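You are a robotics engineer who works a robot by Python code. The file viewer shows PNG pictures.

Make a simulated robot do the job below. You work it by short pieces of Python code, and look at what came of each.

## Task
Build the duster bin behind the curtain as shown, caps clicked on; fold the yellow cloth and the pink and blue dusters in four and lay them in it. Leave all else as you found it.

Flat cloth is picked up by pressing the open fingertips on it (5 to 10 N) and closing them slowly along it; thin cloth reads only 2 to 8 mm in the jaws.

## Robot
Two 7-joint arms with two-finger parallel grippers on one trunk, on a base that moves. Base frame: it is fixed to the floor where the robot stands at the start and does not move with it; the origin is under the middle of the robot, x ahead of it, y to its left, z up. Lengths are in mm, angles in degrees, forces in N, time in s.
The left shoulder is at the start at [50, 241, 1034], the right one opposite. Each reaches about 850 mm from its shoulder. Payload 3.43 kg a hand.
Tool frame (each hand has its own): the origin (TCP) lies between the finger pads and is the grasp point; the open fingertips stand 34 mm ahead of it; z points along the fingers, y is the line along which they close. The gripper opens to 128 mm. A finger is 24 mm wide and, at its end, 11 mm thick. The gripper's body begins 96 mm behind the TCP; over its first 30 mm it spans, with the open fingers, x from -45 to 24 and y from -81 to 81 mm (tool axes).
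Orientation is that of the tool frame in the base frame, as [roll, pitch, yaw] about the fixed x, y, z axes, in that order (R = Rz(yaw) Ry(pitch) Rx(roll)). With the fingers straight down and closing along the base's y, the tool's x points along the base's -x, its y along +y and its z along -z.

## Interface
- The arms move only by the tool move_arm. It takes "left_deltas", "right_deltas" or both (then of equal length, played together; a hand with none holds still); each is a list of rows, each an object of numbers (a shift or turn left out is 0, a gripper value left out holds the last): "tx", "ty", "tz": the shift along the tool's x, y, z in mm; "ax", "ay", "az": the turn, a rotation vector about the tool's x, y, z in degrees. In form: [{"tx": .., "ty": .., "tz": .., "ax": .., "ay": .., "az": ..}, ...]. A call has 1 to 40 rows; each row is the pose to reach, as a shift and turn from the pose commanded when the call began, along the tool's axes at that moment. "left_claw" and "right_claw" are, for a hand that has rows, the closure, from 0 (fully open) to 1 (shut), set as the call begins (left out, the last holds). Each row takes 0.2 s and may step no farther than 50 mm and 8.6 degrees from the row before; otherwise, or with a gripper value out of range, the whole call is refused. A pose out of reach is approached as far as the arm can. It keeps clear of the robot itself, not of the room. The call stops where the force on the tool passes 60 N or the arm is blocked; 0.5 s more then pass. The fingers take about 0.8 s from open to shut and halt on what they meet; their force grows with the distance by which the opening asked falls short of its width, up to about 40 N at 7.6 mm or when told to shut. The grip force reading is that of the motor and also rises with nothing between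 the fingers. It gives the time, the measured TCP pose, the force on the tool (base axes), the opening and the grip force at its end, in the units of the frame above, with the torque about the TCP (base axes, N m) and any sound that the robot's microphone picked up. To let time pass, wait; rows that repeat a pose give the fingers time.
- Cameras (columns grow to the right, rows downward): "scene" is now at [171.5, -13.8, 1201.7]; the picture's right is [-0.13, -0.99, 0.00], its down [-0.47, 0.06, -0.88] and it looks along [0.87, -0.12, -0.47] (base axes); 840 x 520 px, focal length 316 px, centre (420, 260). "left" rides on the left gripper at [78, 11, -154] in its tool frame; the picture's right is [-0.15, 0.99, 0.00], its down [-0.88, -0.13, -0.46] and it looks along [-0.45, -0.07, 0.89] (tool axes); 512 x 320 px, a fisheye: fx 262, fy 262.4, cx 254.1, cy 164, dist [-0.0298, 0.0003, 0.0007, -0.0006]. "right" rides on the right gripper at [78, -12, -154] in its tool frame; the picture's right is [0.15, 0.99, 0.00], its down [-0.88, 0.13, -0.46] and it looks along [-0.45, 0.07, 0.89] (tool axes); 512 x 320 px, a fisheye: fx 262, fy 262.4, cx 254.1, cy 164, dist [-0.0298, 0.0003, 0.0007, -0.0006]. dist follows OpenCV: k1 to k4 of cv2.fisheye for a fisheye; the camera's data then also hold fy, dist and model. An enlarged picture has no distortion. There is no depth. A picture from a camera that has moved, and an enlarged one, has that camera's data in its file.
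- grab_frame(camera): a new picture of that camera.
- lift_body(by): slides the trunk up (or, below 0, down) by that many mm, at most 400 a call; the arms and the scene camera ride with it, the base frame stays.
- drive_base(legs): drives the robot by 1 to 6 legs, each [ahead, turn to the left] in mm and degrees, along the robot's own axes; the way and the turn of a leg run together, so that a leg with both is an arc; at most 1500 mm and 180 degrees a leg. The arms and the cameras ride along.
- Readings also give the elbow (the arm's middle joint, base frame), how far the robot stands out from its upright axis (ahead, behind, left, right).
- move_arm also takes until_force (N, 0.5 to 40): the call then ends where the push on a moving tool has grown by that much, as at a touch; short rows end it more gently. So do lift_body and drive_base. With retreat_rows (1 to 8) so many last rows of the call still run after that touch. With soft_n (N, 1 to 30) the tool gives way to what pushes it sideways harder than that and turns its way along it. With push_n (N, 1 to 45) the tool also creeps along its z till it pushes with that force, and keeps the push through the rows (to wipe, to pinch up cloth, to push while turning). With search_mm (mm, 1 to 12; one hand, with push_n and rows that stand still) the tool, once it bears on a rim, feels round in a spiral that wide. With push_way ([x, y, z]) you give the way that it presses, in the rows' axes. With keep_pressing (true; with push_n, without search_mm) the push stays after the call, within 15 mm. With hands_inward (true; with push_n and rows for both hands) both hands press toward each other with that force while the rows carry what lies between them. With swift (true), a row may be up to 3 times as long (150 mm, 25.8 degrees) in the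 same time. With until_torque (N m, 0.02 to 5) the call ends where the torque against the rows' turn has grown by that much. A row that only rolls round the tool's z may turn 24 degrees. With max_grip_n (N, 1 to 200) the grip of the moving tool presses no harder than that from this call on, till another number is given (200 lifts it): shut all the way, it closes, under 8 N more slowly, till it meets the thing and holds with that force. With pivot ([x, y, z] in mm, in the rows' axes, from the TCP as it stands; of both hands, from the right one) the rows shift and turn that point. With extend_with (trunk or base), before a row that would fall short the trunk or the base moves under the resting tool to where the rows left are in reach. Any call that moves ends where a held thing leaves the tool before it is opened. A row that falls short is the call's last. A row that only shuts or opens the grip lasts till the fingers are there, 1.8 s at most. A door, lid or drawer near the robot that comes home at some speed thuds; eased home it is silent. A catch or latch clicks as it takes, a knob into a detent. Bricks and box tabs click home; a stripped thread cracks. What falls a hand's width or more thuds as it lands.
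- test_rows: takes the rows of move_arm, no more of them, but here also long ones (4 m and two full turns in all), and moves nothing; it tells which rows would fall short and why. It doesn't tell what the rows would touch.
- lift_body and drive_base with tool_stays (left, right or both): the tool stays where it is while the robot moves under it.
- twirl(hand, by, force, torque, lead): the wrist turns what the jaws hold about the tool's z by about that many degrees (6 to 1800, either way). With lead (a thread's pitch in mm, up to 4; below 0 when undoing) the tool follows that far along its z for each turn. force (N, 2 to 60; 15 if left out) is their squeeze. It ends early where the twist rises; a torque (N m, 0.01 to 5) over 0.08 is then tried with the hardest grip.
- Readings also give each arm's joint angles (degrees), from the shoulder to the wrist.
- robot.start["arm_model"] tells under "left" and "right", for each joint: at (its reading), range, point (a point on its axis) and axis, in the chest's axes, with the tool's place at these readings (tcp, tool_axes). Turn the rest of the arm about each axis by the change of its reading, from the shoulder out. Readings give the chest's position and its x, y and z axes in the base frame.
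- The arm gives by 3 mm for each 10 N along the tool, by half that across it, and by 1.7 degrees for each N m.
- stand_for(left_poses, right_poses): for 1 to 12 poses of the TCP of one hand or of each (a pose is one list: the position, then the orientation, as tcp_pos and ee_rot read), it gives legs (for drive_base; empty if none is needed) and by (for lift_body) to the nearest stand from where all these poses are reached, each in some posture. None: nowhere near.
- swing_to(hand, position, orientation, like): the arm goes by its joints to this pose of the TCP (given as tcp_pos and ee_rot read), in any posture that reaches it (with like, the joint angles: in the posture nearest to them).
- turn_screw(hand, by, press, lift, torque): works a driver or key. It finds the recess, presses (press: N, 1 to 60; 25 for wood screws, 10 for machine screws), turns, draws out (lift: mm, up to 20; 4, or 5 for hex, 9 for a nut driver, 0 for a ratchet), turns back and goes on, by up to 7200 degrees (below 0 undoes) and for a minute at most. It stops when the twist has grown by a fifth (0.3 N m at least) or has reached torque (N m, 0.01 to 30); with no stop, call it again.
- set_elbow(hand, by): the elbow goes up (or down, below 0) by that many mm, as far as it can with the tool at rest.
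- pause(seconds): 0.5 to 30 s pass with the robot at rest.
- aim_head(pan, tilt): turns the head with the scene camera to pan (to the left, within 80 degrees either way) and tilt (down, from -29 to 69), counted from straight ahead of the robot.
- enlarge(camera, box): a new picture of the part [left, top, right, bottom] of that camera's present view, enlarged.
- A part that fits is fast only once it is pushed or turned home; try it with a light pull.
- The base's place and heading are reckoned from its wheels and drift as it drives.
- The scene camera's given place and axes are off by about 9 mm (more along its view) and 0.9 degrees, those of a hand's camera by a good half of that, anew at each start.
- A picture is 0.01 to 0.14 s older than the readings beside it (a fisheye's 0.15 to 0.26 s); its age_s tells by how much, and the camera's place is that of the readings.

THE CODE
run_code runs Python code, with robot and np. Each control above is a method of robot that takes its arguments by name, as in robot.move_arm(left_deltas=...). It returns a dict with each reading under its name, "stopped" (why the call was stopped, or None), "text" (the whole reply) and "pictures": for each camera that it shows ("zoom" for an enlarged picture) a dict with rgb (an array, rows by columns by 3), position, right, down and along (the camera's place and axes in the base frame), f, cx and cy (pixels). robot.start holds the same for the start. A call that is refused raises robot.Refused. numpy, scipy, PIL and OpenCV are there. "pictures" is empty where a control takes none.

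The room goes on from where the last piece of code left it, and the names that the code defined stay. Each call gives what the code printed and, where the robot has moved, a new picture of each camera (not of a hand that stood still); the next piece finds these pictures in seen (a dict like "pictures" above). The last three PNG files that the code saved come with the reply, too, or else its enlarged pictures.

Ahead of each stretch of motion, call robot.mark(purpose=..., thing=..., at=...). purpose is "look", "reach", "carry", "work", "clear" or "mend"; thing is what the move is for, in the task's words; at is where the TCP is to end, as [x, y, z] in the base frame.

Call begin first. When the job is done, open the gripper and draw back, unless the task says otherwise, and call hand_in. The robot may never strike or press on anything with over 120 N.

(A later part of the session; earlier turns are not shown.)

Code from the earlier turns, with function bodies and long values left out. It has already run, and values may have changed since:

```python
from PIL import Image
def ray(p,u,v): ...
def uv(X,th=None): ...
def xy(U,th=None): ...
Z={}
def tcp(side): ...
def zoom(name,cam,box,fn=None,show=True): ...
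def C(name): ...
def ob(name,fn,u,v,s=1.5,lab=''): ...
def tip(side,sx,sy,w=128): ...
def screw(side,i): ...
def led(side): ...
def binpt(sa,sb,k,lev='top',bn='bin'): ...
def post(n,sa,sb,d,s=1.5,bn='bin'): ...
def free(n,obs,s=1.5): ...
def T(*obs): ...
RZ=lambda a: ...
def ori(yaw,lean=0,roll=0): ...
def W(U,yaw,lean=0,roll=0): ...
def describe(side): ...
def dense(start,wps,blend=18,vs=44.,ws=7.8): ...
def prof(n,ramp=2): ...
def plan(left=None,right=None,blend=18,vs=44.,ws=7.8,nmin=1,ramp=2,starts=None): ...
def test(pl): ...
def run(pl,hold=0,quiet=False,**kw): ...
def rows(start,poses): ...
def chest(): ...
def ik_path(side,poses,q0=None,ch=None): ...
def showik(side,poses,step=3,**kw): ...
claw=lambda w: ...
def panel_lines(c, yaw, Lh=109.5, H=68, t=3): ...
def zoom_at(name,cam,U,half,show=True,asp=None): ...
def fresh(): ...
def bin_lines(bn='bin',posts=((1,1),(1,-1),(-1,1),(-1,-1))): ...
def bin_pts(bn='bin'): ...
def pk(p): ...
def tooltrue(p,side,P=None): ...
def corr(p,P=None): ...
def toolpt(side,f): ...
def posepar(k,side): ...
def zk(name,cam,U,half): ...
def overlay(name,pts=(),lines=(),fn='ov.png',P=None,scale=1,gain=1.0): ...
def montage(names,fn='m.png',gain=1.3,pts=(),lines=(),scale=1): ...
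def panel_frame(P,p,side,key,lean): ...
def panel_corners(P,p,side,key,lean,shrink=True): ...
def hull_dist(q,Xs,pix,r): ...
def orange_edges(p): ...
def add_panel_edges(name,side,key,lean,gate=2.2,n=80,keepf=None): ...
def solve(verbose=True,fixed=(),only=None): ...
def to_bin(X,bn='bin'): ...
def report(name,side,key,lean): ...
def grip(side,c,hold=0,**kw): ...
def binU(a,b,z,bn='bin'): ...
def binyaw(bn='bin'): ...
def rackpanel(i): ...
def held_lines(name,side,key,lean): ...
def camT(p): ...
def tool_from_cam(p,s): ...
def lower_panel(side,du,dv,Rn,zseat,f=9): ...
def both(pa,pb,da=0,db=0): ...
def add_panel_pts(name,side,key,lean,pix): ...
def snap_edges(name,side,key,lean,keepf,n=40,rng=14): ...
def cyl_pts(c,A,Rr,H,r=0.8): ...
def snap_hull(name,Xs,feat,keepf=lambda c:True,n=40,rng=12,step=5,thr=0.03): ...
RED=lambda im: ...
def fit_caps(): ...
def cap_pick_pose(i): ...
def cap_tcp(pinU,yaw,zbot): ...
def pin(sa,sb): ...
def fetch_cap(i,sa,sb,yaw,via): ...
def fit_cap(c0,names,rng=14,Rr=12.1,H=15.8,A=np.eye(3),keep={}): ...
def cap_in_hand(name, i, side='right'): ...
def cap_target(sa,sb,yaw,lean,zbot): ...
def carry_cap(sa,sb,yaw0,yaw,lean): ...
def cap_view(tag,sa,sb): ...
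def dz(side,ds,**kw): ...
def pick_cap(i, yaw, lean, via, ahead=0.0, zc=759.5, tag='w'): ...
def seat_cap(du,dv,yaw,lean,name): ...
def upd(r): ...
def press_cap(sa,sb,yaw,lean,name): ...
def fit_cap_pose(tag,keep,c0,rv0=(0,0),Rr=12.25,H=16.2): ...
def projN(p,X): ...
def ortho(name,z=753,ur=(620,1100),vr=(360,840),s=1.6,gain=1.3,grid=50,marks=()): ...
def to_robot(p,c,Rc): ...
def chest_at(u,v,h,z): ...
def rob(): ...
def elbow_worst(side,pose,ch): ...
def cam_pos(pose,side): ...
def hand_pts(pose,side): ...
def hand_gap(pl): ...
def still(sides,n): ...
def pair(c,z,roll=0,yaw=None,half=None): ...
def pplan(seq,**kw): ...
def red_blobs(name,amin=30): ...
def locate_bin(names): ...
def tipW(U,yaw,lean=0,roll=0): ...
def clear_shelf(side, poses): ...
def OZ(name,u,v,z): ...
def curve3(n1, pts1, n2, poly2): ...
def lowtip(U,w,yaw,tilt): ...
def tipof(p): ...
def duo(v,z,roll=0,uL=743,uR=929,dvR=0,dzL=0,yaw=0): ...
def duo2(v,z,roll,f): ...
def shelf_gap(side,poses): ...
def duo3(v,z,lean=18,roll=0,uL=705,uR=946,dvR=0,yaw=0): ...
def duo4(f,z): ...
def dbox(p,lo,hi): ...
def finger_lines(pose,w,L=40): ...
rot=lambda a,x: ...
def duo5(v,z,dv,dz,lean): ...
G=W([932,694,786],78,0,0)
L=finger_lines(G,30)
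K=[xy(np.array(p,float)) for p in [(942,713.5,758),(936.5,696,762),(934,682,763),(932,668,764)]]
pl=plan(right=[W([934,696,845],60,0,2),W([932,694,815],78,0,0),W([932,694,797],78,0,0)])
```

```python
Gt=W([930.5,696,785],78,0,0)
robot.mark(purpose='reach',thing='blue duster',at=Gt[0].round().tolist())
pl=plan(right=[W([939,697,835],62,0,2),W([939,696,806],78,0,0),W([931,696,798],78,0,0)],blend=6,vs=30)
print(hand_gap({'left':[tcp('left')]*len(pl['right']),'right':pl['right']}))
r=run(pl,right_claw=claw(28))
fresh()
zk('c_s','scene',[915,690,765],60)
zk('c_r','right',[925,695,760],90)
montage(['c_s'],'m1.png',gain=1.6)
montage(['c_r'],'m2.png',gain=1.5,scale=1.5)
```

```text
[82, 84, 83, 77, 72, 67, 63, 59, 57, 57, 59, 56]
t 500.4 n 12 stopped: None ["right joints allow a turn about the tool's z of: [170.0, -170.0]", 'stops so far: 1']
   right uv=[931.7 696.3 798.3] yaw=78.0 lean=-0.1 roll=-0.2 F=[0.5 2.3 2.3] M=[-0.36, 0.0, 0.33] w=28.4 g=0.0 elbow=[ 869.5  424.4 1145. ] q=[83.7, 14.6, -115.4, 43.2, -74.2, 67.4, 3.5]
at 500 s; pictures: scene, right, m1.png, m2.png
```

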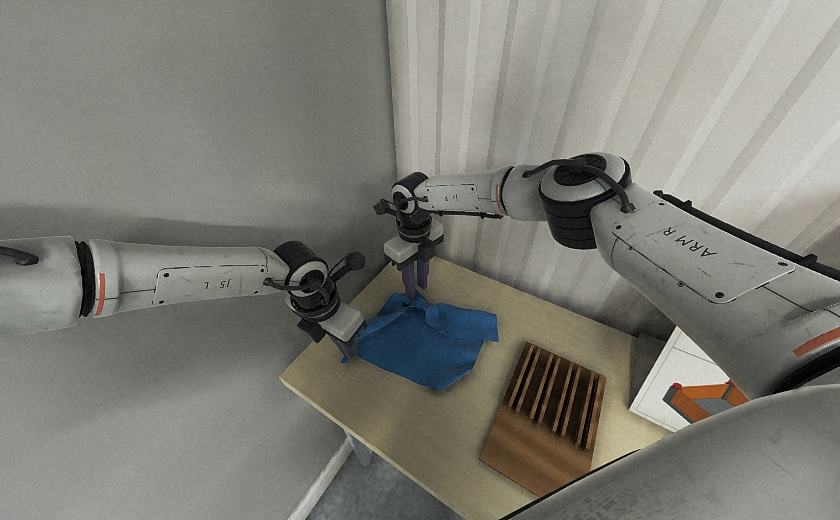

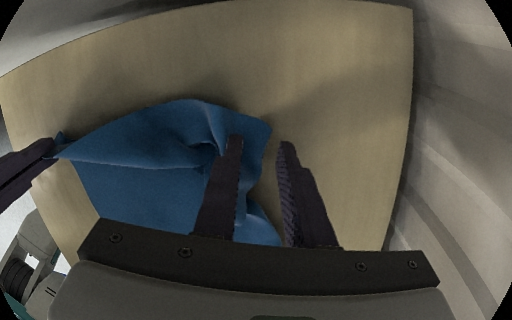

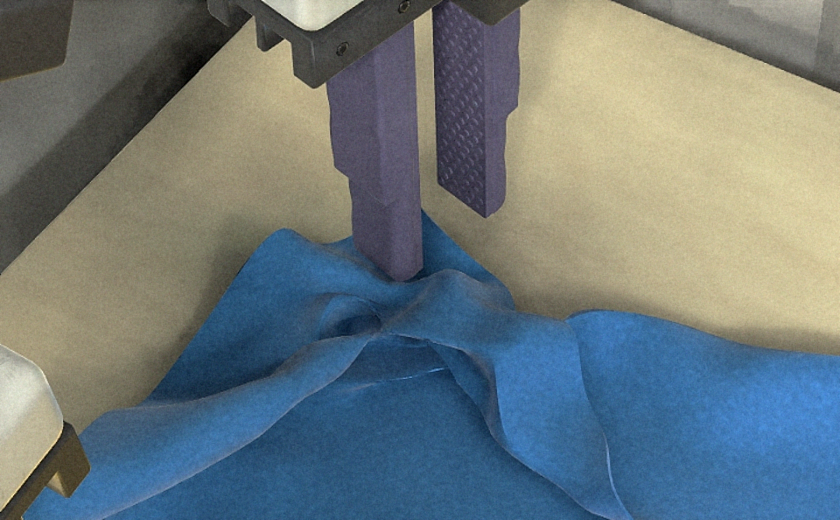

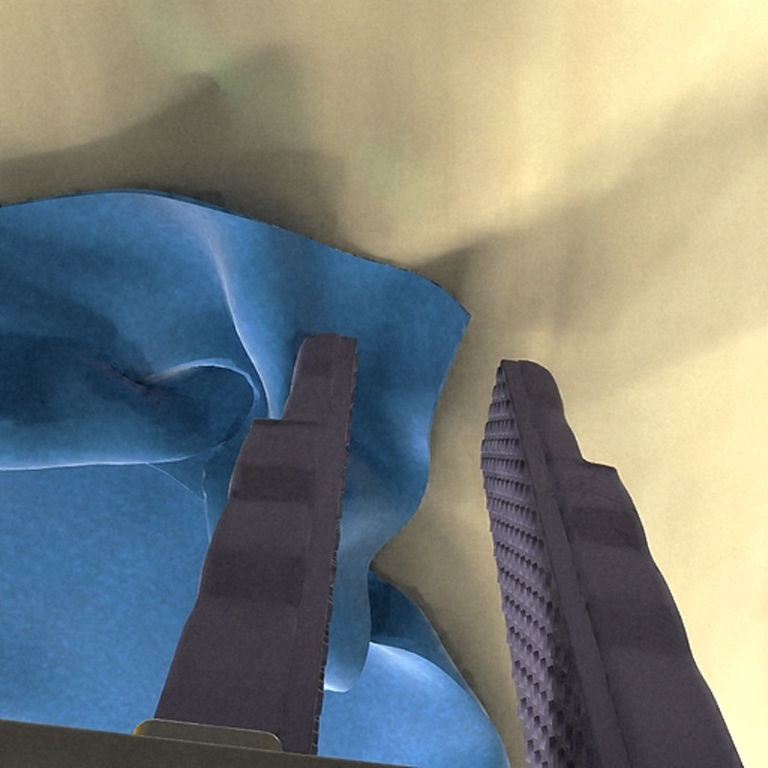

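```python
r=run(plan(right=[W([930,696,778],78,0,0)],vs=8),until_force=5)
r=run(still(['right'],2),push_n=5)
r=run(still(['right'],6),push_n=5,right_claw=1,max_grip_n=7.5)
fresh()
zk('d_s','scene',[915,690,765],60)
zk('d_r','right',[925,695,760],90)
montage(['d_s'],'m1.png',gain=1.6)
montage(['d_r'],'m2.png',gain=1.5,scale=1.5)
```

```text
t 501.9 n 5 stopped: stopped in row 5 (right hand): the force on the tool changed by as much as was asked; the commanded pose now lies on the row's line, as far along as the tool got ["right joints allow a turn about the tool's z of: [170.0, -170.0]", 'stops so far: 1', "stopped in row 5 (right hand): the force on the tool changed by as much as was asked; the commanded pose now lies on the row's line, as far along as the tool got"]
   right uv=[930.2 696.1 786.4] yaw=78.2 lean=0.2 roll=0.1 F=[1.7 1.7 3.6] M=[-0.36, 0.26, 0.09] w=28.4 g=0.1 elbow=[ 868.2  424.8 1137. ] q=[82.2, 14.2, -115.1, 42.0, -74.3, 66.3, 2.6]
t 502.6 n 2 stopped: None ['left_mean force: [-0.09, 0.19, -1.74]', 'right_mean force: [2.29, 0.52, 3.81]', "right joints allow a turn about the tool's z of: [170.0, -170.0]", 'stops so far: 1']
   right uv=[930.1 696.1 786.4] yaw=78.2 lean=0.2 roll=0.1 F=[1.8 1.7 4.3] M=[-0.32, 0.27, 0.08] w=28.4 g=0.1 elbow=[ 868.2  424.8 1137. ] q=[82.2, 14.2, -115.1, 42.1, -74.3, 66.2, 2.7]
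t 505.4 n 6 stopped: None ['left_mean force: [-0.09, 0.2, -1.8]', 'right_mean force: [0.64, 0.12, 5.79]', "right joints allow a turn about the tool's z of: [170.0, -170.0]", 'stops so far: 1']
   right uv=[930.2 696.2 786. ] yaw=78.2 lean=0.0 roll=0.3 F=[0.8 0.3 5.5] M=[-0.11, 0.16, 0.13] w=2.0 g=16.4 elbow=[ 866.8  425.2 1136. ] q=[81.9, 14.0, -114.9, 41.4, -74.1, 66.5, 2.2]
at 505 s; pictures: scene, right, m1.png, m2.png
```

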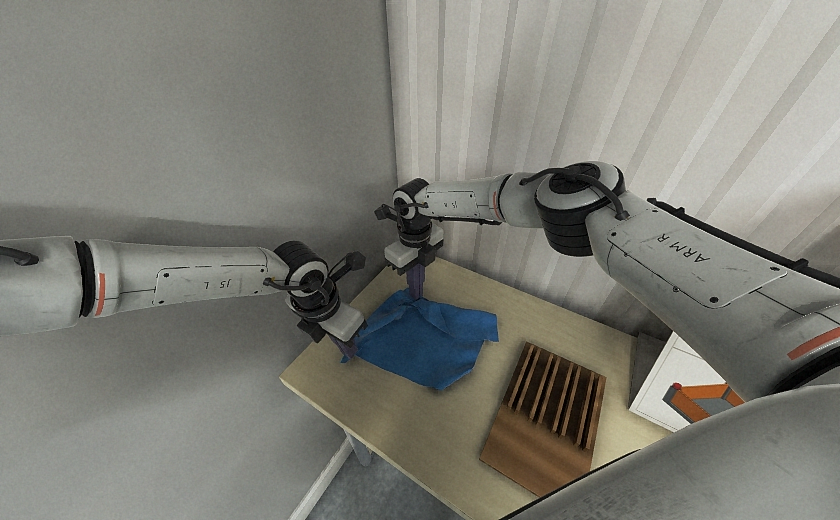

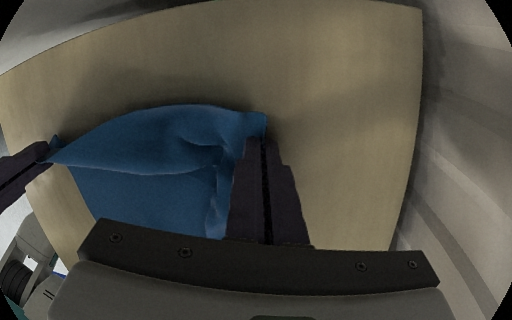

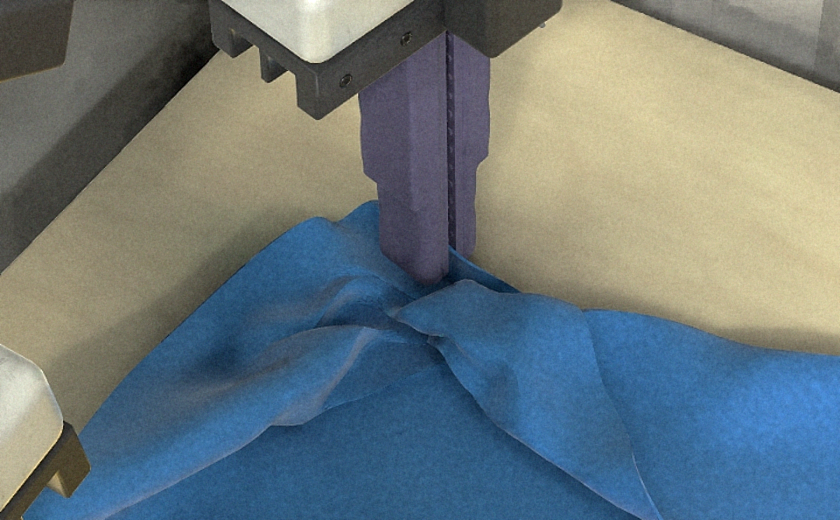

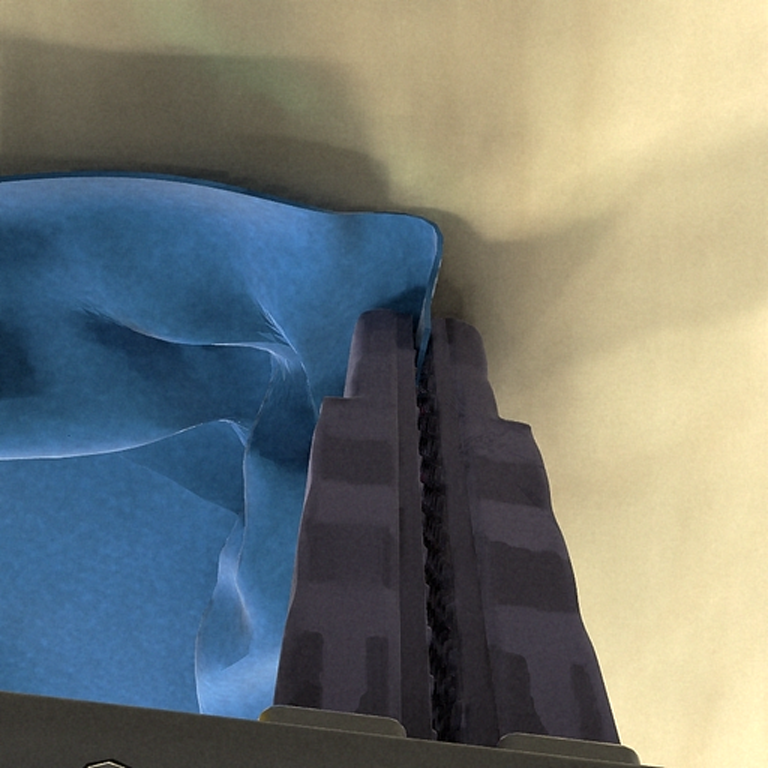

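```python
def duo6(v,z,leanR=18,leanL=4,uL=720,uR=934,dvR=0,yawR=90,roll=0,dzR=0):
    return tipW([uL,v,z],0,leanL,roll),tipW([uR,v+dvR,z+dzR],yawR,leanR,0)
seq=[duo6(712,800,0,8,722,931,-14,80,dzR=-5),duo6(690,900,10,6,720,933,-5,88),duo6(670,1000,18,4),duo6(672,1080,22,2)]
pl=pplan(seq,vs=36)
test(pl); print(hand_gap(pl)); print([elbow_worst('left',p,chest())[1] for p in pl['left']])
print([round(np.linalg.norm(tipof(a)-tipof(b))) for a,b in zip(pl['left'],pl['right'])])
```

```text
12 rows: every row is in reach
[62, 61, 59, 57, 56, 56, 55, 56, 56, 55, 54, 54]
[761, 764, 766, 767, 766, 764, 761, 757, 752, 745, 740, 737]
[209, 210, 211, 212, 213, 213, 214, 214, 214, 214, 214, 214]
at 505 s; pictures: scene
```

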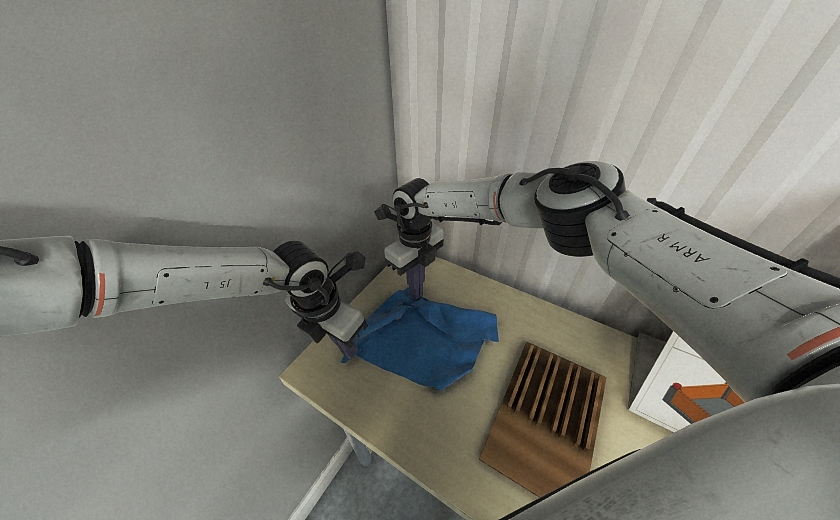

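```python
robot.mark(purpose='work',thing='blue duster',at=seq[-1][1][0].round().tolist())
r=grip('right',1,max_grip_n=30)
pl=pplan(seq,vs=30)
r=run(pl)
fresh()
zk('e_s','scene',[830,670,940],230)
montage(['e_s'],'m1.png',gain=1.5)
```

```text
t 506.1 n 1 stopped: None ['left_mean force: [-0.09, 0.2, -1.78]', 'right_mean force: [1.02, -0.14, 5.31]', "right joints allow a turn about the tool's z of: [170.0, -170.0]", 'stops so far: 1']
   right uv=[930.2 696.2 786. ] yaw=78.2 lean=0.1 roll=0.3 F=[0.9 0.5 5.5] M=[-0.1, 0.17, 0.13] w=2.0 g=39.8 elbow=[ 866.8  425.2 1136. ] q=[82.0, 14.0, -114.9, 41.5, -74.1, 66.5, 2.3]
t 509.2 n 13 stopped: None ["left joints allow a turn about the tool's z of: [190.0, -180.0]", "right joints allow a turn about the tool's z of: [180.0, -170.0]", 'stops so far: 1']
   left uv=[ 718.5  671.9 1114.3] yaw=-0.0 lean=2.1 roll=0.1 F=[-0.4 -1.4 -0.8] M=[0.24, -0.11, -0.2] w=2.0 g=39.9 elbow=[ 410.9  701.7 1356. ] q=[123.9, 1.9, -108.3, 72.0, -53.1, 84.6, 8.8]
   right uv=[ 932.8  659.1 1111.1] yaw=90.0 lean=22.1 roll=-0.1 F=[ 0.2  0.2 -0.6] M=[0.02, -0.09, 0.05] w=2.0 g=40.2 elbow=[ 933.2  272.5 1290. ] q=[116.7, 43.6, -104.5, 84.2, -72.9, 74.3, 3.7]
at 510 s; pictures: scene, right, left, m1.png
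```

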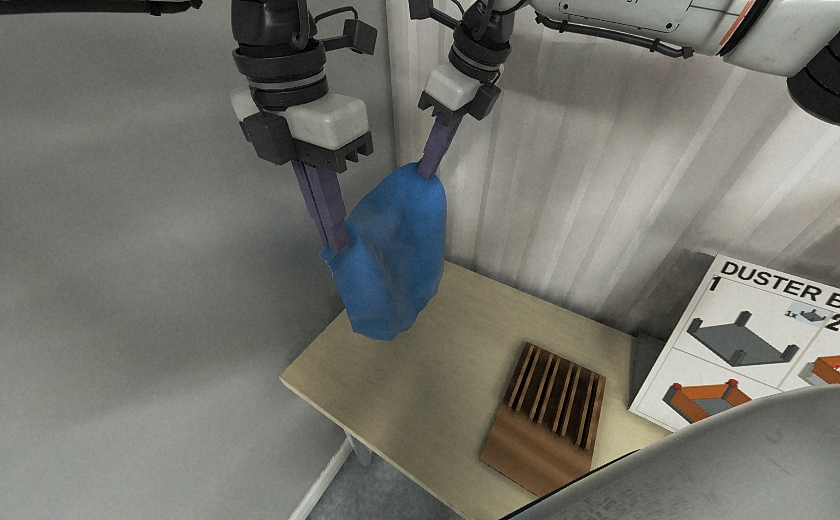

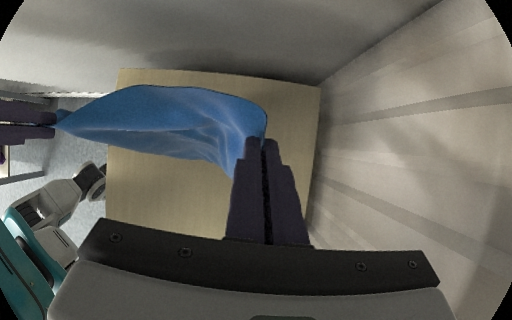

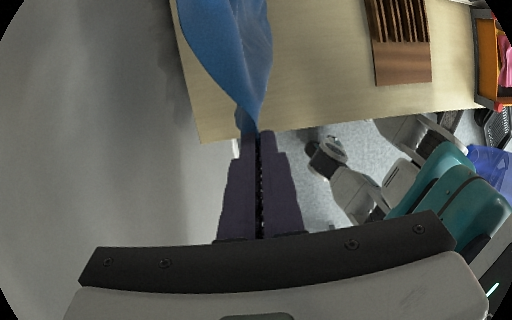

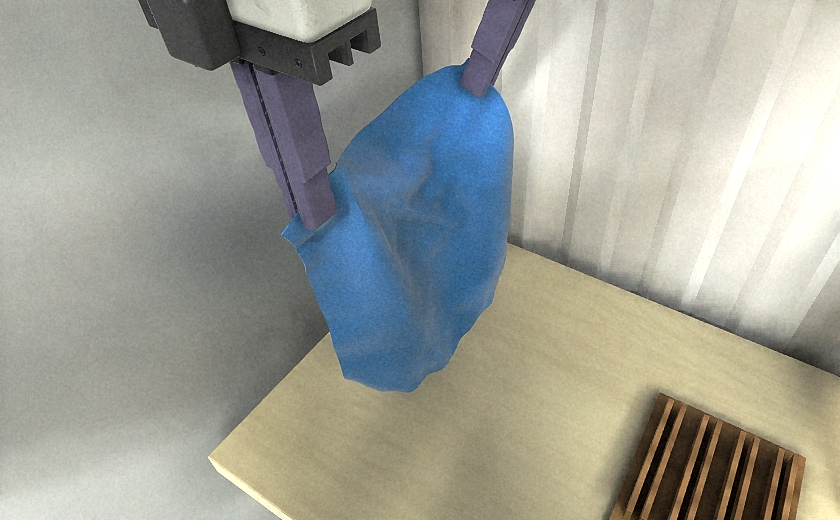

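```python
zoom('e_s2','scene',[300,190,500,350],show=False); Z['e_s2']['pk']='e'
zoom('e_r','right',[30,40,300,220],show=False); Z['e_r']['pk']='e'
zoom('e_l','left',[150,0,330,160],show=False); Z['e_l']['pk']='e'
montage(['e_s2'],'m1.png',gain=1.6)
montage(['e_r'],'m2.png',gain=1.5,scale=1.8)
montage(['e_l'],'m3.png',gain=1.5,scale=1.6)
```

```text
at 513 s; pictures: m1.png, m2.png, m3.png
```

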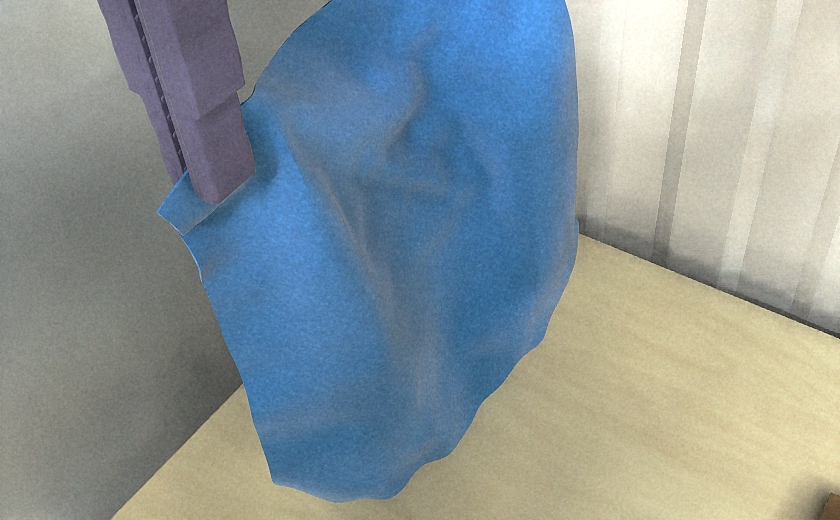

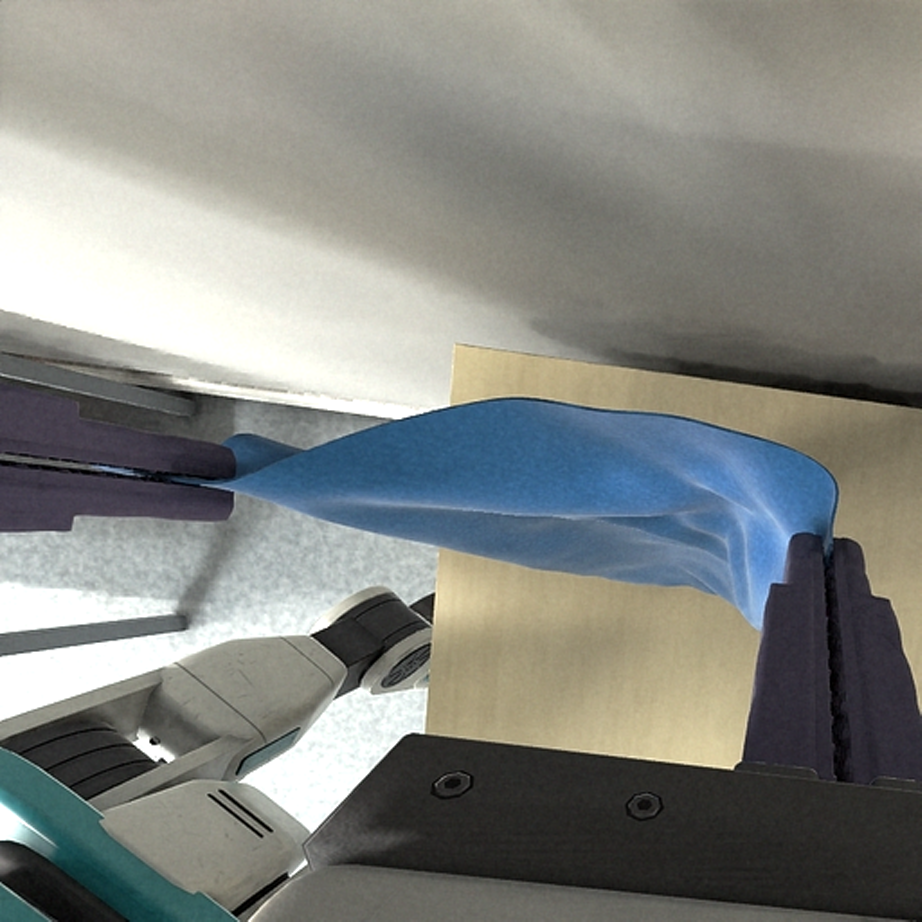

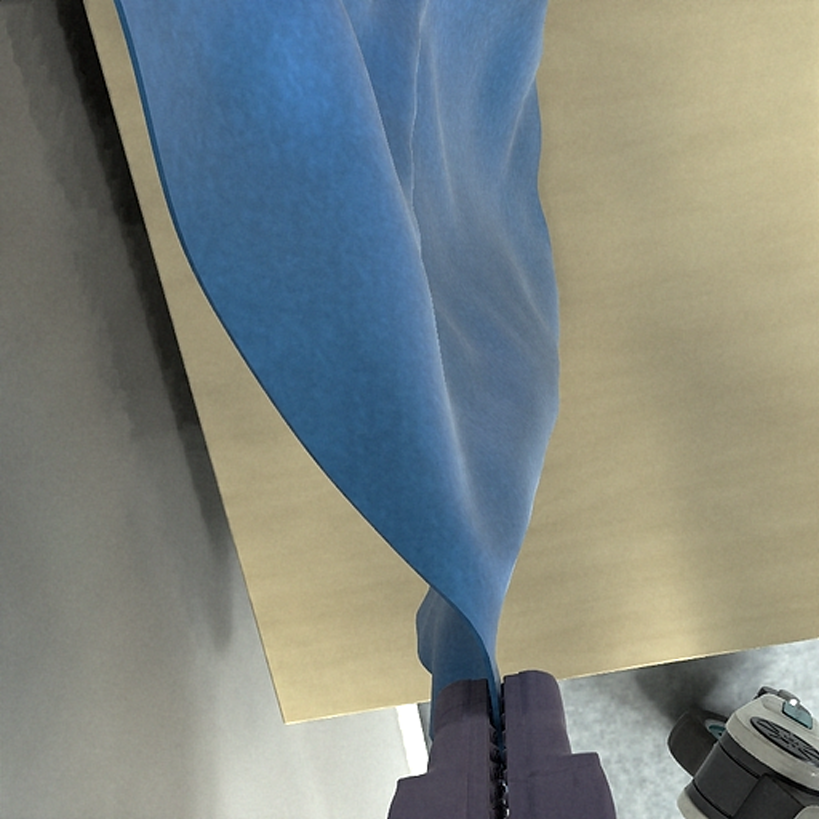

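```python
print(T(('e_s2',543,340),('e_r',760/1.8,628/1.8)))
print(T(('e_s2',578,222),('e_r',760/1.8,628/1.8)))
# points on plane v=672
def onv(name,u,v,V):
    o,d=ray(C(name),u,v); o=uv(o); d=uv(o*0+d) 
    t=(V-o[1])/d[1]; return (o+t*d).round(1)
for p in [(275,482),(340,502),(395,496),(450,455),(485,400),(543,340),(158,212),(182,236)]:
    print(p,[onv('e_s2',*p,V) for V in (655,672,690)])
top=[(232,484),(300,452),(400,420),(500,399),(600,408),(700,421),(780,443),(828,475),(833,520)]
top=[(a/1.8,b/1.8) for a,b in top]
polyL=[(495,690),(480,640),(430,585),(320,465),(240,350),(185,250),(150,130),(118,0)]
polyL=[(a/1.6,b/1.6) for a,b in polyL]
for x in curve3('e_r',top,'e_l',polyL): print(x)
polyS=[(330,170),(340,155),(360,135),(400,95),(425,75),(455,65),(470,66)]
for x in curve3('e_r',top,'e_s',polyS): print(x)
```

```text
(array([908.2, 617.4, 827.1]), [7.6, 7.6])
(array([917. , 618.7, 922.8]), [7.0, 7.0])
(275, 482) [array([696.5, 655. , 908.2]), array([708.9, 672. , 877.4]), array([722. , 690. , 844.7])]
(340, 502) [array([734.6, 655. , 837.4]), array([749.7, 672. , 801.5]), array([765.6, 690. , 763.5])]
(395, 496) [array([779.4, 655. , 782.2]), array([797.6, 672. , 742.4]), array([816.9, 690. , 700.3])]
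(450, 455) [array([838.1, 655. , 752.7]), array([860.5, 672. , 710.8]), array([884.2, 690. , 666.5])]
(485, 400) [array([881.7, 655. , 764.3]), array([907.3, 672. , 723.2]), array([934.3, 690. , 679.8])]
(543, 340) [array([961.5, 655. , 748.1]), array([992.7, 672. , 705.9]), array([1025.7,  690. ,  661.2])]
(158, 212) [array([ 679.5,  655. , 1100.4]), array([ 690.7,  672. , 1083.2]), array([ 702.5,  690. , 1065.1])]
(182, 236) [array([ 686. ,  655. , 1083.5]), array([ 697.7,  672. , 1065.1]), array([ 709.9,  690. , 1045.7])]
(array([ 726.4,  671.6, 1074.4]), np.float64(4.1))
(array([ 759.8,  685.2, 1089.7]), np.float64(0.3))
(array([ 781.2,  701.7, 1076.1]), np.float64(0.2))
(array([ 828.1,  708.8, 1105.9]), np.float64(0.2))
(array([ 850.6,  714.8, 1084. ]), np.float64(0.1))
(array([782.7, 842.6, 416.6]), np.float64(5.4))
(array([909.7, 744.3, 900.9]), np.float64(40.7))
(array([953.5, 746.7, 765.5]), np.float64(80.9))
(array([967.8, 710.6, 720.9]), np.float64(140.3))
(array([ 757.4,  672.4, 1109.7]), np.float64(0.1))
(array([ 766.3,  684.8, 1098. ]), np.float64(0.2))
(array([ 786.5,  700.7, 1084.5]), np.float64(0.2))
(array([ 813.4,  714.2, 1075.1]), np.float64(0.2))
(array([ 849.4,  715.5, 1080.2]), np.float64(0.3))
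(array([ 884.8,  715.2, 1086. ]), np.float64(0.2))
(array([ 912.7,  711.4, 1089.5]), np.float64(0.2))
(array([ 930.3,  703.2, 1090.3]), np.float64(0.3))
(array([ 933.7,  688.1, 1095.1]), np.float64(0.2))
at 513 s; pictures: none, as the robot has not moved
```

```python
kw=dict(uL=711,uR=939)
seq=[duo6(715,1040,22,2,**kw),duo6(712,1008,22,2,**kw),duo6(690,985,21,2,**kw),duo6(632,945,19,2,**kw),duo6(578,890,16,3,**kw),duo6(556,850,14,4,**kw)]
pl=pplan(seq,vs=22)
test(pl); print(hand_gap(pl)); print([elbow_worst('left',p,chest())[1] for p in pl['left']])
print([round(np.linalg.norm(tipof(a)-tipof(b))) for a,b in zip(pl['left'],pl['right'])])
```

```text
17 rows: every row is in reach
[55, 57, 61, 63, 64, 63, 62, 62, 61, 60, 60, 60, 60, 60, 61, 61, 62]
[740, 744, 750, 755, 758, 759, 758, 756, 754, 751, 749, 745, 742, 738, 735, 732, 731]
[215, 218, 223, 227, 228, 228, 228, 228, 228, 228, 228, 228, 228, 228, 228, 228, 228]
at 513 s; pictures: scene
```

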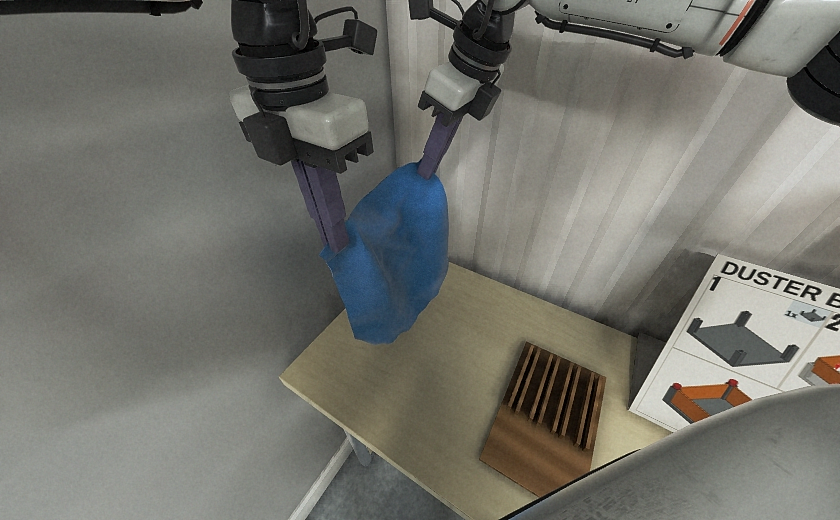

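```python
fresh()
zoom('f_s','scene',[290,150,530,360],show=False); Z['f_s']['pk']='f'
zoom('f_r','right',[130,60,290,220],show=False); Z['f_r']['pk']='f'
zoom('f_l','left',[150,0,330,160],show=False); Z['f_l']['pk']='f'
montage(['f_s'],'m1.png',gain=1.6)
montage(['f_r'],'m2.png',gain=1.5,scale=1.5)
montage(['f_l'],'m3.png',gain=1.5,scale=1.5)
```

```text
at 513 s; pictures: m1.png, m2.png, m3.png
```

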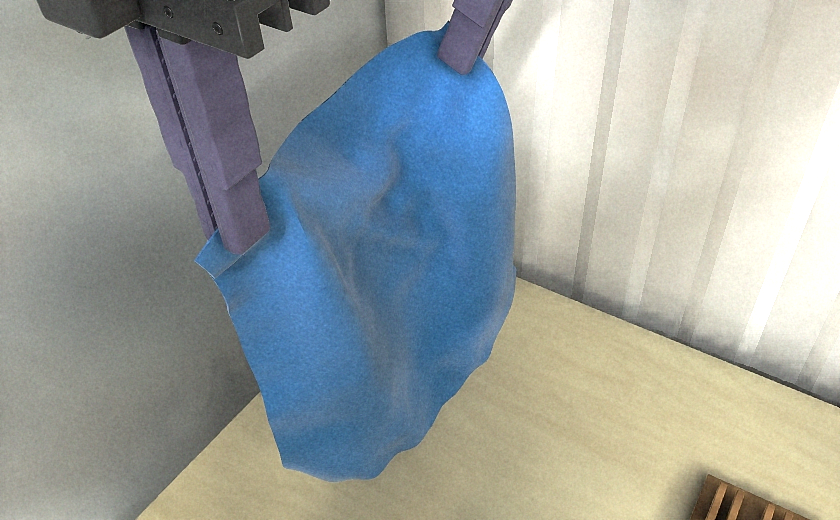

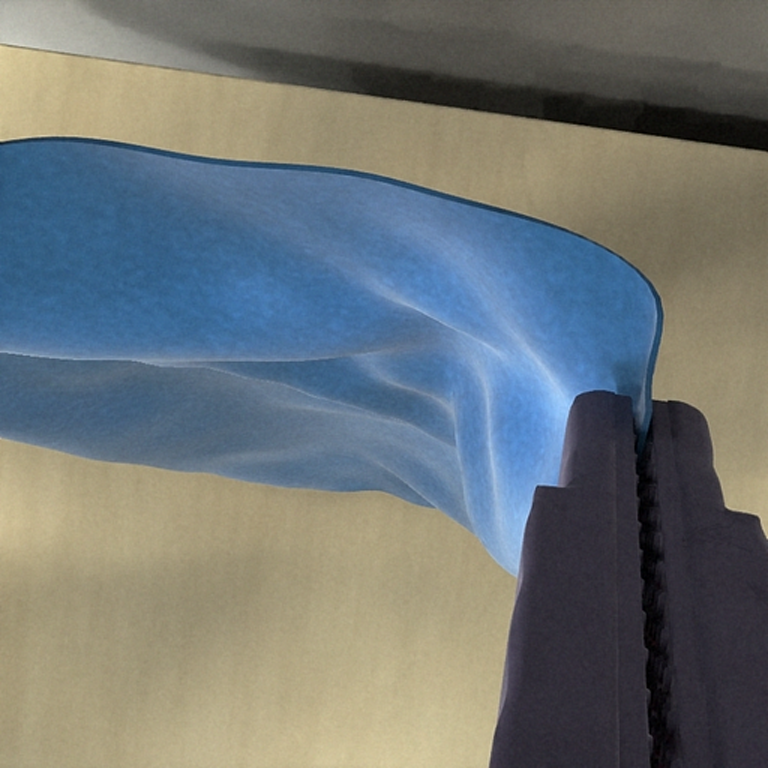

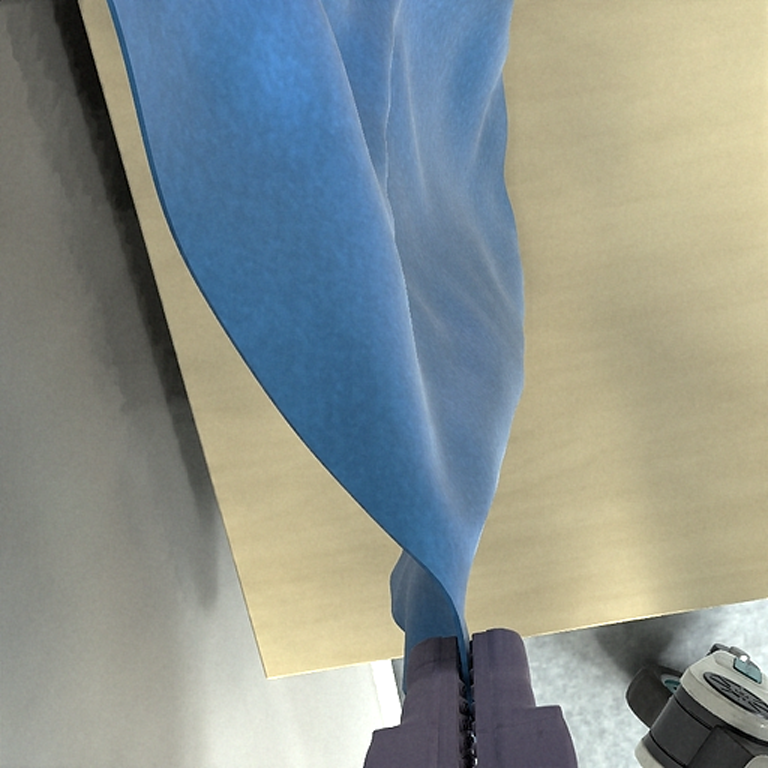

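```python
kw=dict(uL=711,uR=939)
seq=[duo6(728,1038,22,2,**kw),duo6(708,998,22,2,**kw),duo6(632,952,19,2,**kw),duo6(572,892,16,3,**kw),duo6(549,849,14,4,**kw)]
pl=pplan(seq,vs=24)
print([elbow_worst('left',p,chest())[1] for p in pl['left']])
robot.mark(purpose='work',thing='blue duster',at=seq[-1][1][0].round().tolist())
r=run(pl,hold=2)
fresh()
zk('g_s','scene',[830,640,790],200)
montage(['g_s'],'m1.png',gain=1.5)
Image.fromarray(np.hstack([ortho(n,z=754,ur=(640,1020),vr=(480,820),s=1.6,gain=1.5) for n in('cur_right','cur_left')])).save('m2.png')
```

```text
[740, 745, 751, 756, 759, 759, 757, 755, 752, 749, 745, 741, 737, 732, 729, 728]
t 516.3 n 18 stopped: None ['left_mean force: [-0.98, -0.22, -1.35]', 'right_mean force: [0.24, 0.67, 3.11]', "left joints allow a turn about the tool's z of: [210.0, -70.0]", "right joints allow a turn about the tool's z of: [160.0, -180.0]", 'stops so far: 1']
   left uv=[708.7 548.9 882.4] yaw=0.1 lean=4.0 roll=0.1 F=[-1.  -1.2 -2. ] M=[0.24, -0.18, 0.0] w=2.0 g=40.2 elbow=[ 479.3  683.7 1281. ] q=[110.0, -10.7, -121.7, 93.1, -71.3, 52.5, 38.6]
   right uv=[939.6 540.  882.2] yaw=89.7 lean=13.9 roll=-0.2 F=[-0.7  1.2  3.5] M=[-0.32, -0.17, 0.11] w=2.0 g=40.0 elbow=[ 955.1  201.5 1213. ] q=[101.6, 59.9, -119.1, 104.4, -91.4, 56.4, 8.7]
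at 516 s; pictures: scene, right, left, m1.png, m2.png
```

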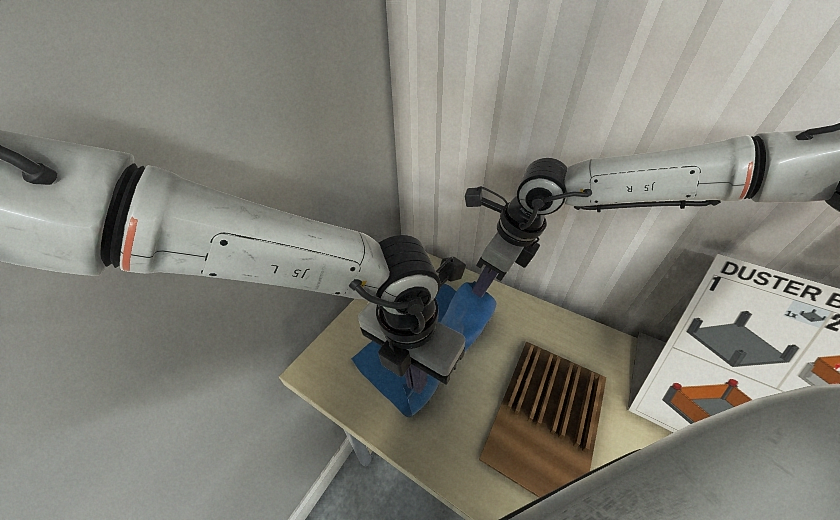

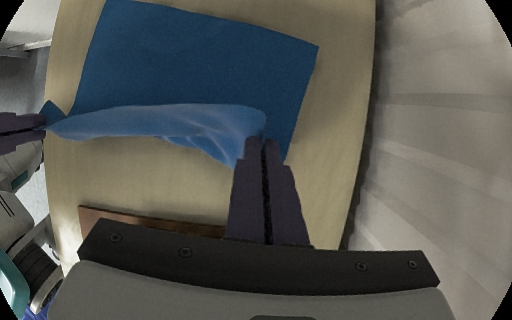

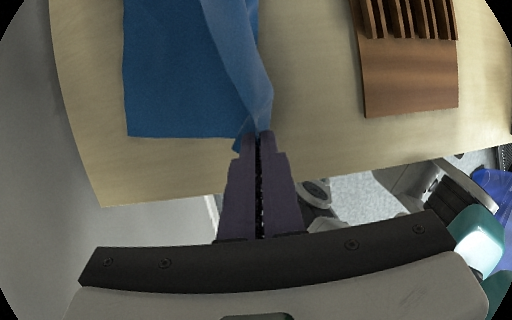

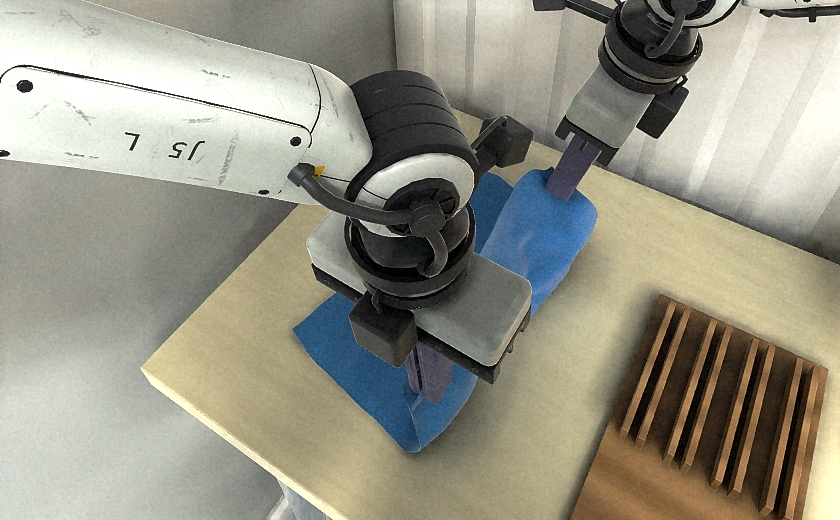

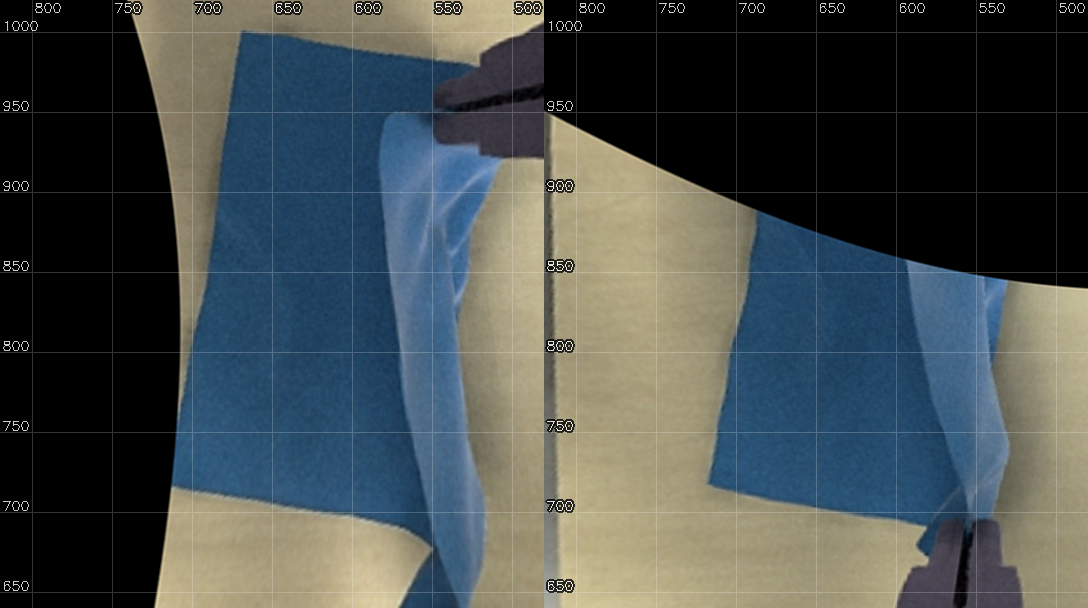

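```python
zk('g_r','right',[710,550,850],40)
zk('g_l','left',[700,550,850],45)
zk('g_s2','scene',[705,550,850],45)
zk('g_s3','scene',[940,550,850],40)
zk('g_r2','right',[935,560,850],50)
tl=xy(tipof(tcp('left'))); 
e1=xy(np.array([1.,0,0])); 
ptsL=[tl+e1*k for k in(-10,-20,-30,-40)]
montage(['g_r','g_l'],'m1.png',gain=1.5,pts=ptsL)
montage(['g_s2','g_s3'],'m2.png',gain=1.6,pts=ptsL)
montage(['g_r2'],'m3.png',gain=1.6)
```

```text
at 516 s; pictures: m1.png, m2.png, m3.png
```

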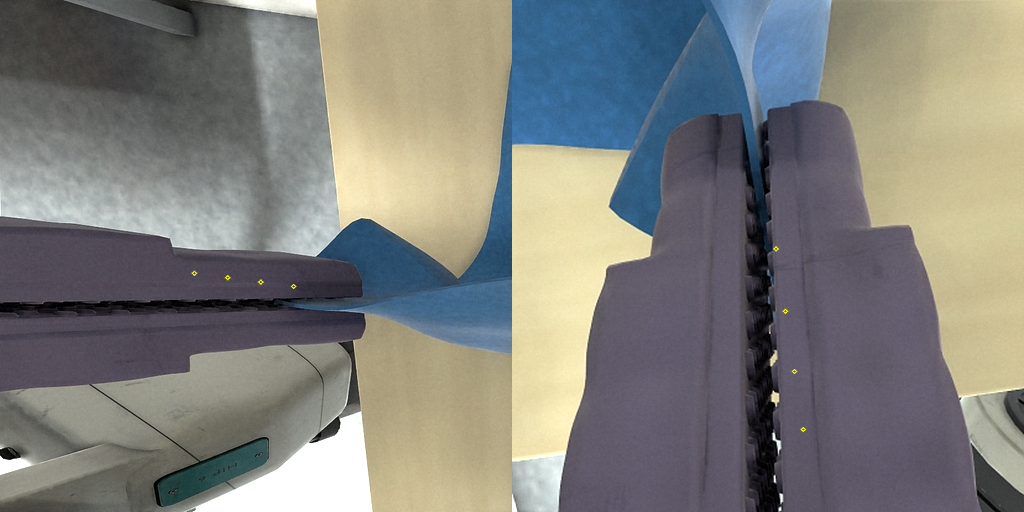

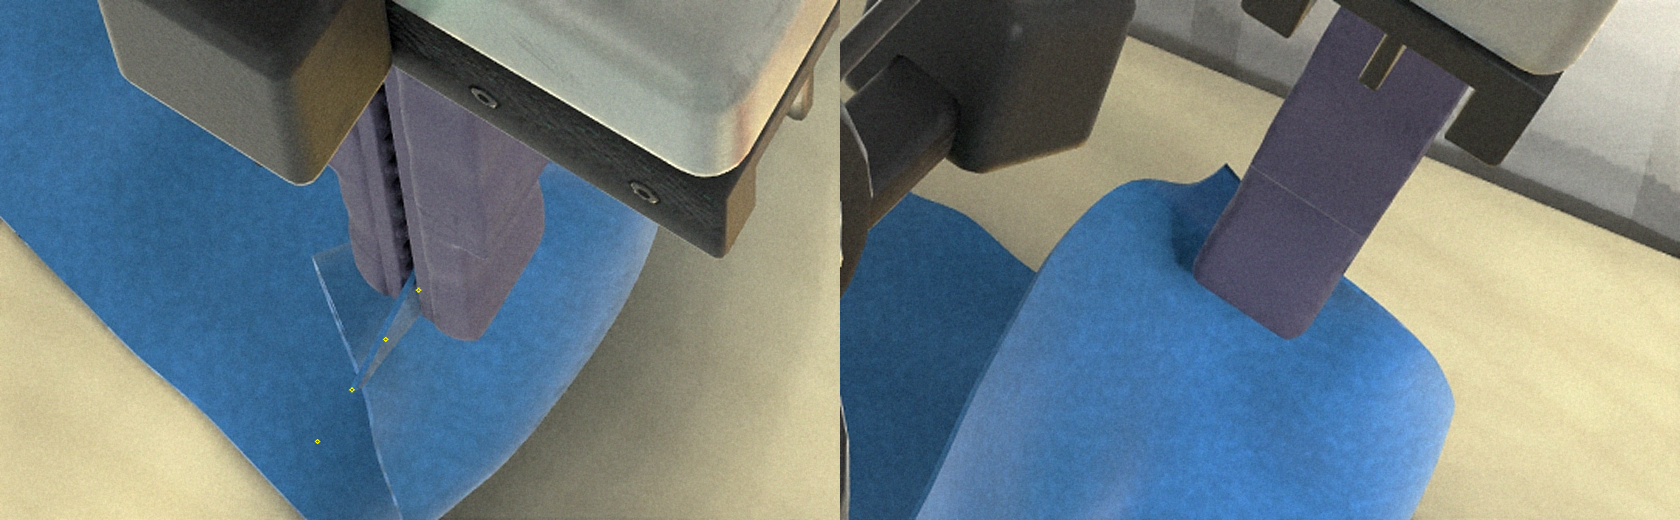

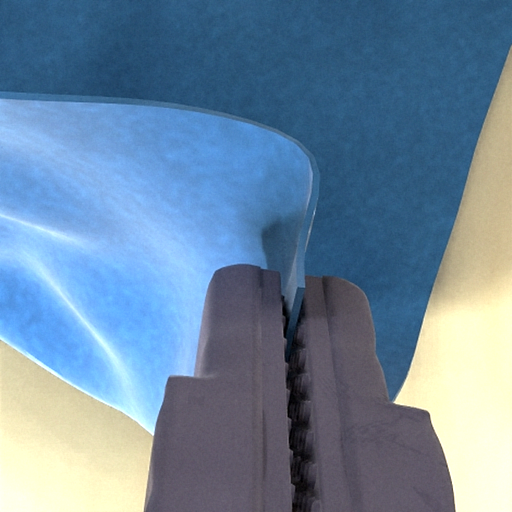

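```python
A0=np.array([717.,717]); B0=np.array([1000.,669]); e1=(B0-A0)/np.linalg.norm(B0-A0); e2=np.array([-e1[1],e1[0]]); ya=np.degrees(np.arctan2(e1[1],e1[0]))
F0=A0-143*e2
def duo7(s,z,f=1,leanR=10,leanL=4,aL=34,aR=265,roll=0,sR=0):
    L=F0+aL*e1+s*e2; R_=F0+aR*e1+(s+sR)*e2
    return tipW([L[0],L[1],z],ya*f,leanL,roll),tipW([R_[0],R_[1],z],90+ya*f,leanR,0)
seq=[duo7(18,854,0.5,14,4,29,258,sR=12),duo7(55,843,0.9,13,4,33,263,sR=3),duo7(87,820,1,12),duo7(109,796,1,11),duo7(123,772,1,10,sR=1)]
pl=pplan(seq,vs=18)
test(pl); print(hand_gap(pl)); print([elbow_worst('left',p,chest())[1] for p in pl['left']])
print([round(np.linalg.norm(tipof(a)-tipof(b))) for a,b in zip(pl['left'],pl['right'])])
print(tipof(seq[-1][0]),tipof(seq[-1][1]),ya)
```

```text
12 rows: every row is in reach
[62, 63, 64, 65, 65, 65, 65, 64, 63, 62, 61, 61]
[729, 731, 734, 737, 738, 739, 739, 738, 737, 734, 732, 731]
[230, 232, 233, 233, 232, 232, 232, 231, 231, 231, 231, 231]
[747.2 691.6 772. ] [975.1 654.  772. ] -9.626399020430549
at 516 s; pictures: scene
```

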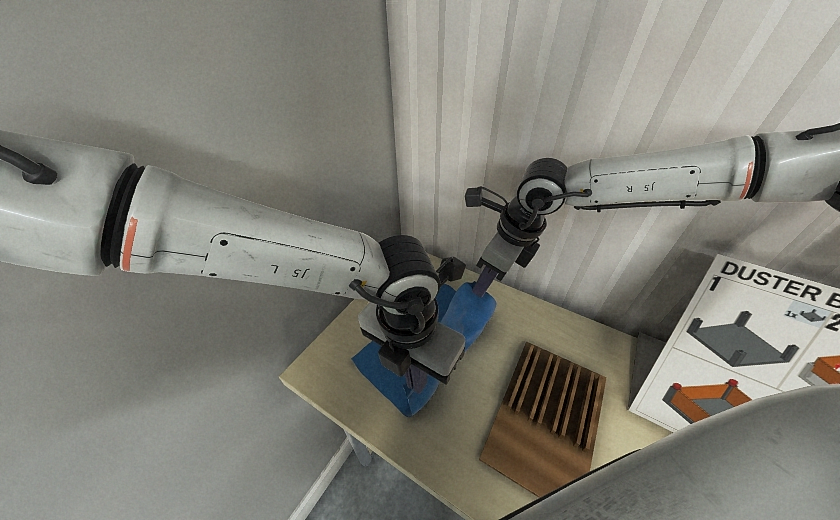

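```python
robot.mark(purpose='work',thing='blue duster',at=seq[-1][1][0].round().tolist())
r=run(pl,hold=1)
fresh()
zk('h_s','scene',[850,630,770],170)
montage(['h_s'],'m1.png',gain=1.5)
Image.fromarray(np.hstack([ortho(n,z=756,ur=(660,1040),vr=(480,780),s=1.8,gain=1.6) for n in('cur_right','cur_left','h_s')])).save('m2.png')
```

```text
t 519.5 n 13 stopped: None ["left joints allow a turn about the tool's z of: [170.0, -180.0]", "right joints allow a turn about the tool's z of: [170.0, -170.0]", 'stops so far: 1']
   left uv=[744.9 691.7 805.5] yaw=-9.6 lean=3.8 roll=-0.2 F=[-0.5 -0.6  0. ] M=[0.12, -0.15, 0.1] w=2.0 g=39.5 elbow=[ 467.3  717.  1187. ] q=[92.0, -5.3, -125.1, 64.2, -70.6, 55.9, -0.7]
   right uv=[973.3 648.5 805.1] yaw=80.8 lean=10.4 roll=0.0 F=[-0.6  0.7  0.9] M=[-0.13, -0.27, 0.16] w=2.0 g=40.1 elbow=[ 929.8  336.4 1164. ] q=[86.7, 34.5, -114.7, 67.6, -83.2, 54.2, 6.4]
at 520 s; pictures: scene, right, left, m1.png, m2.png
```

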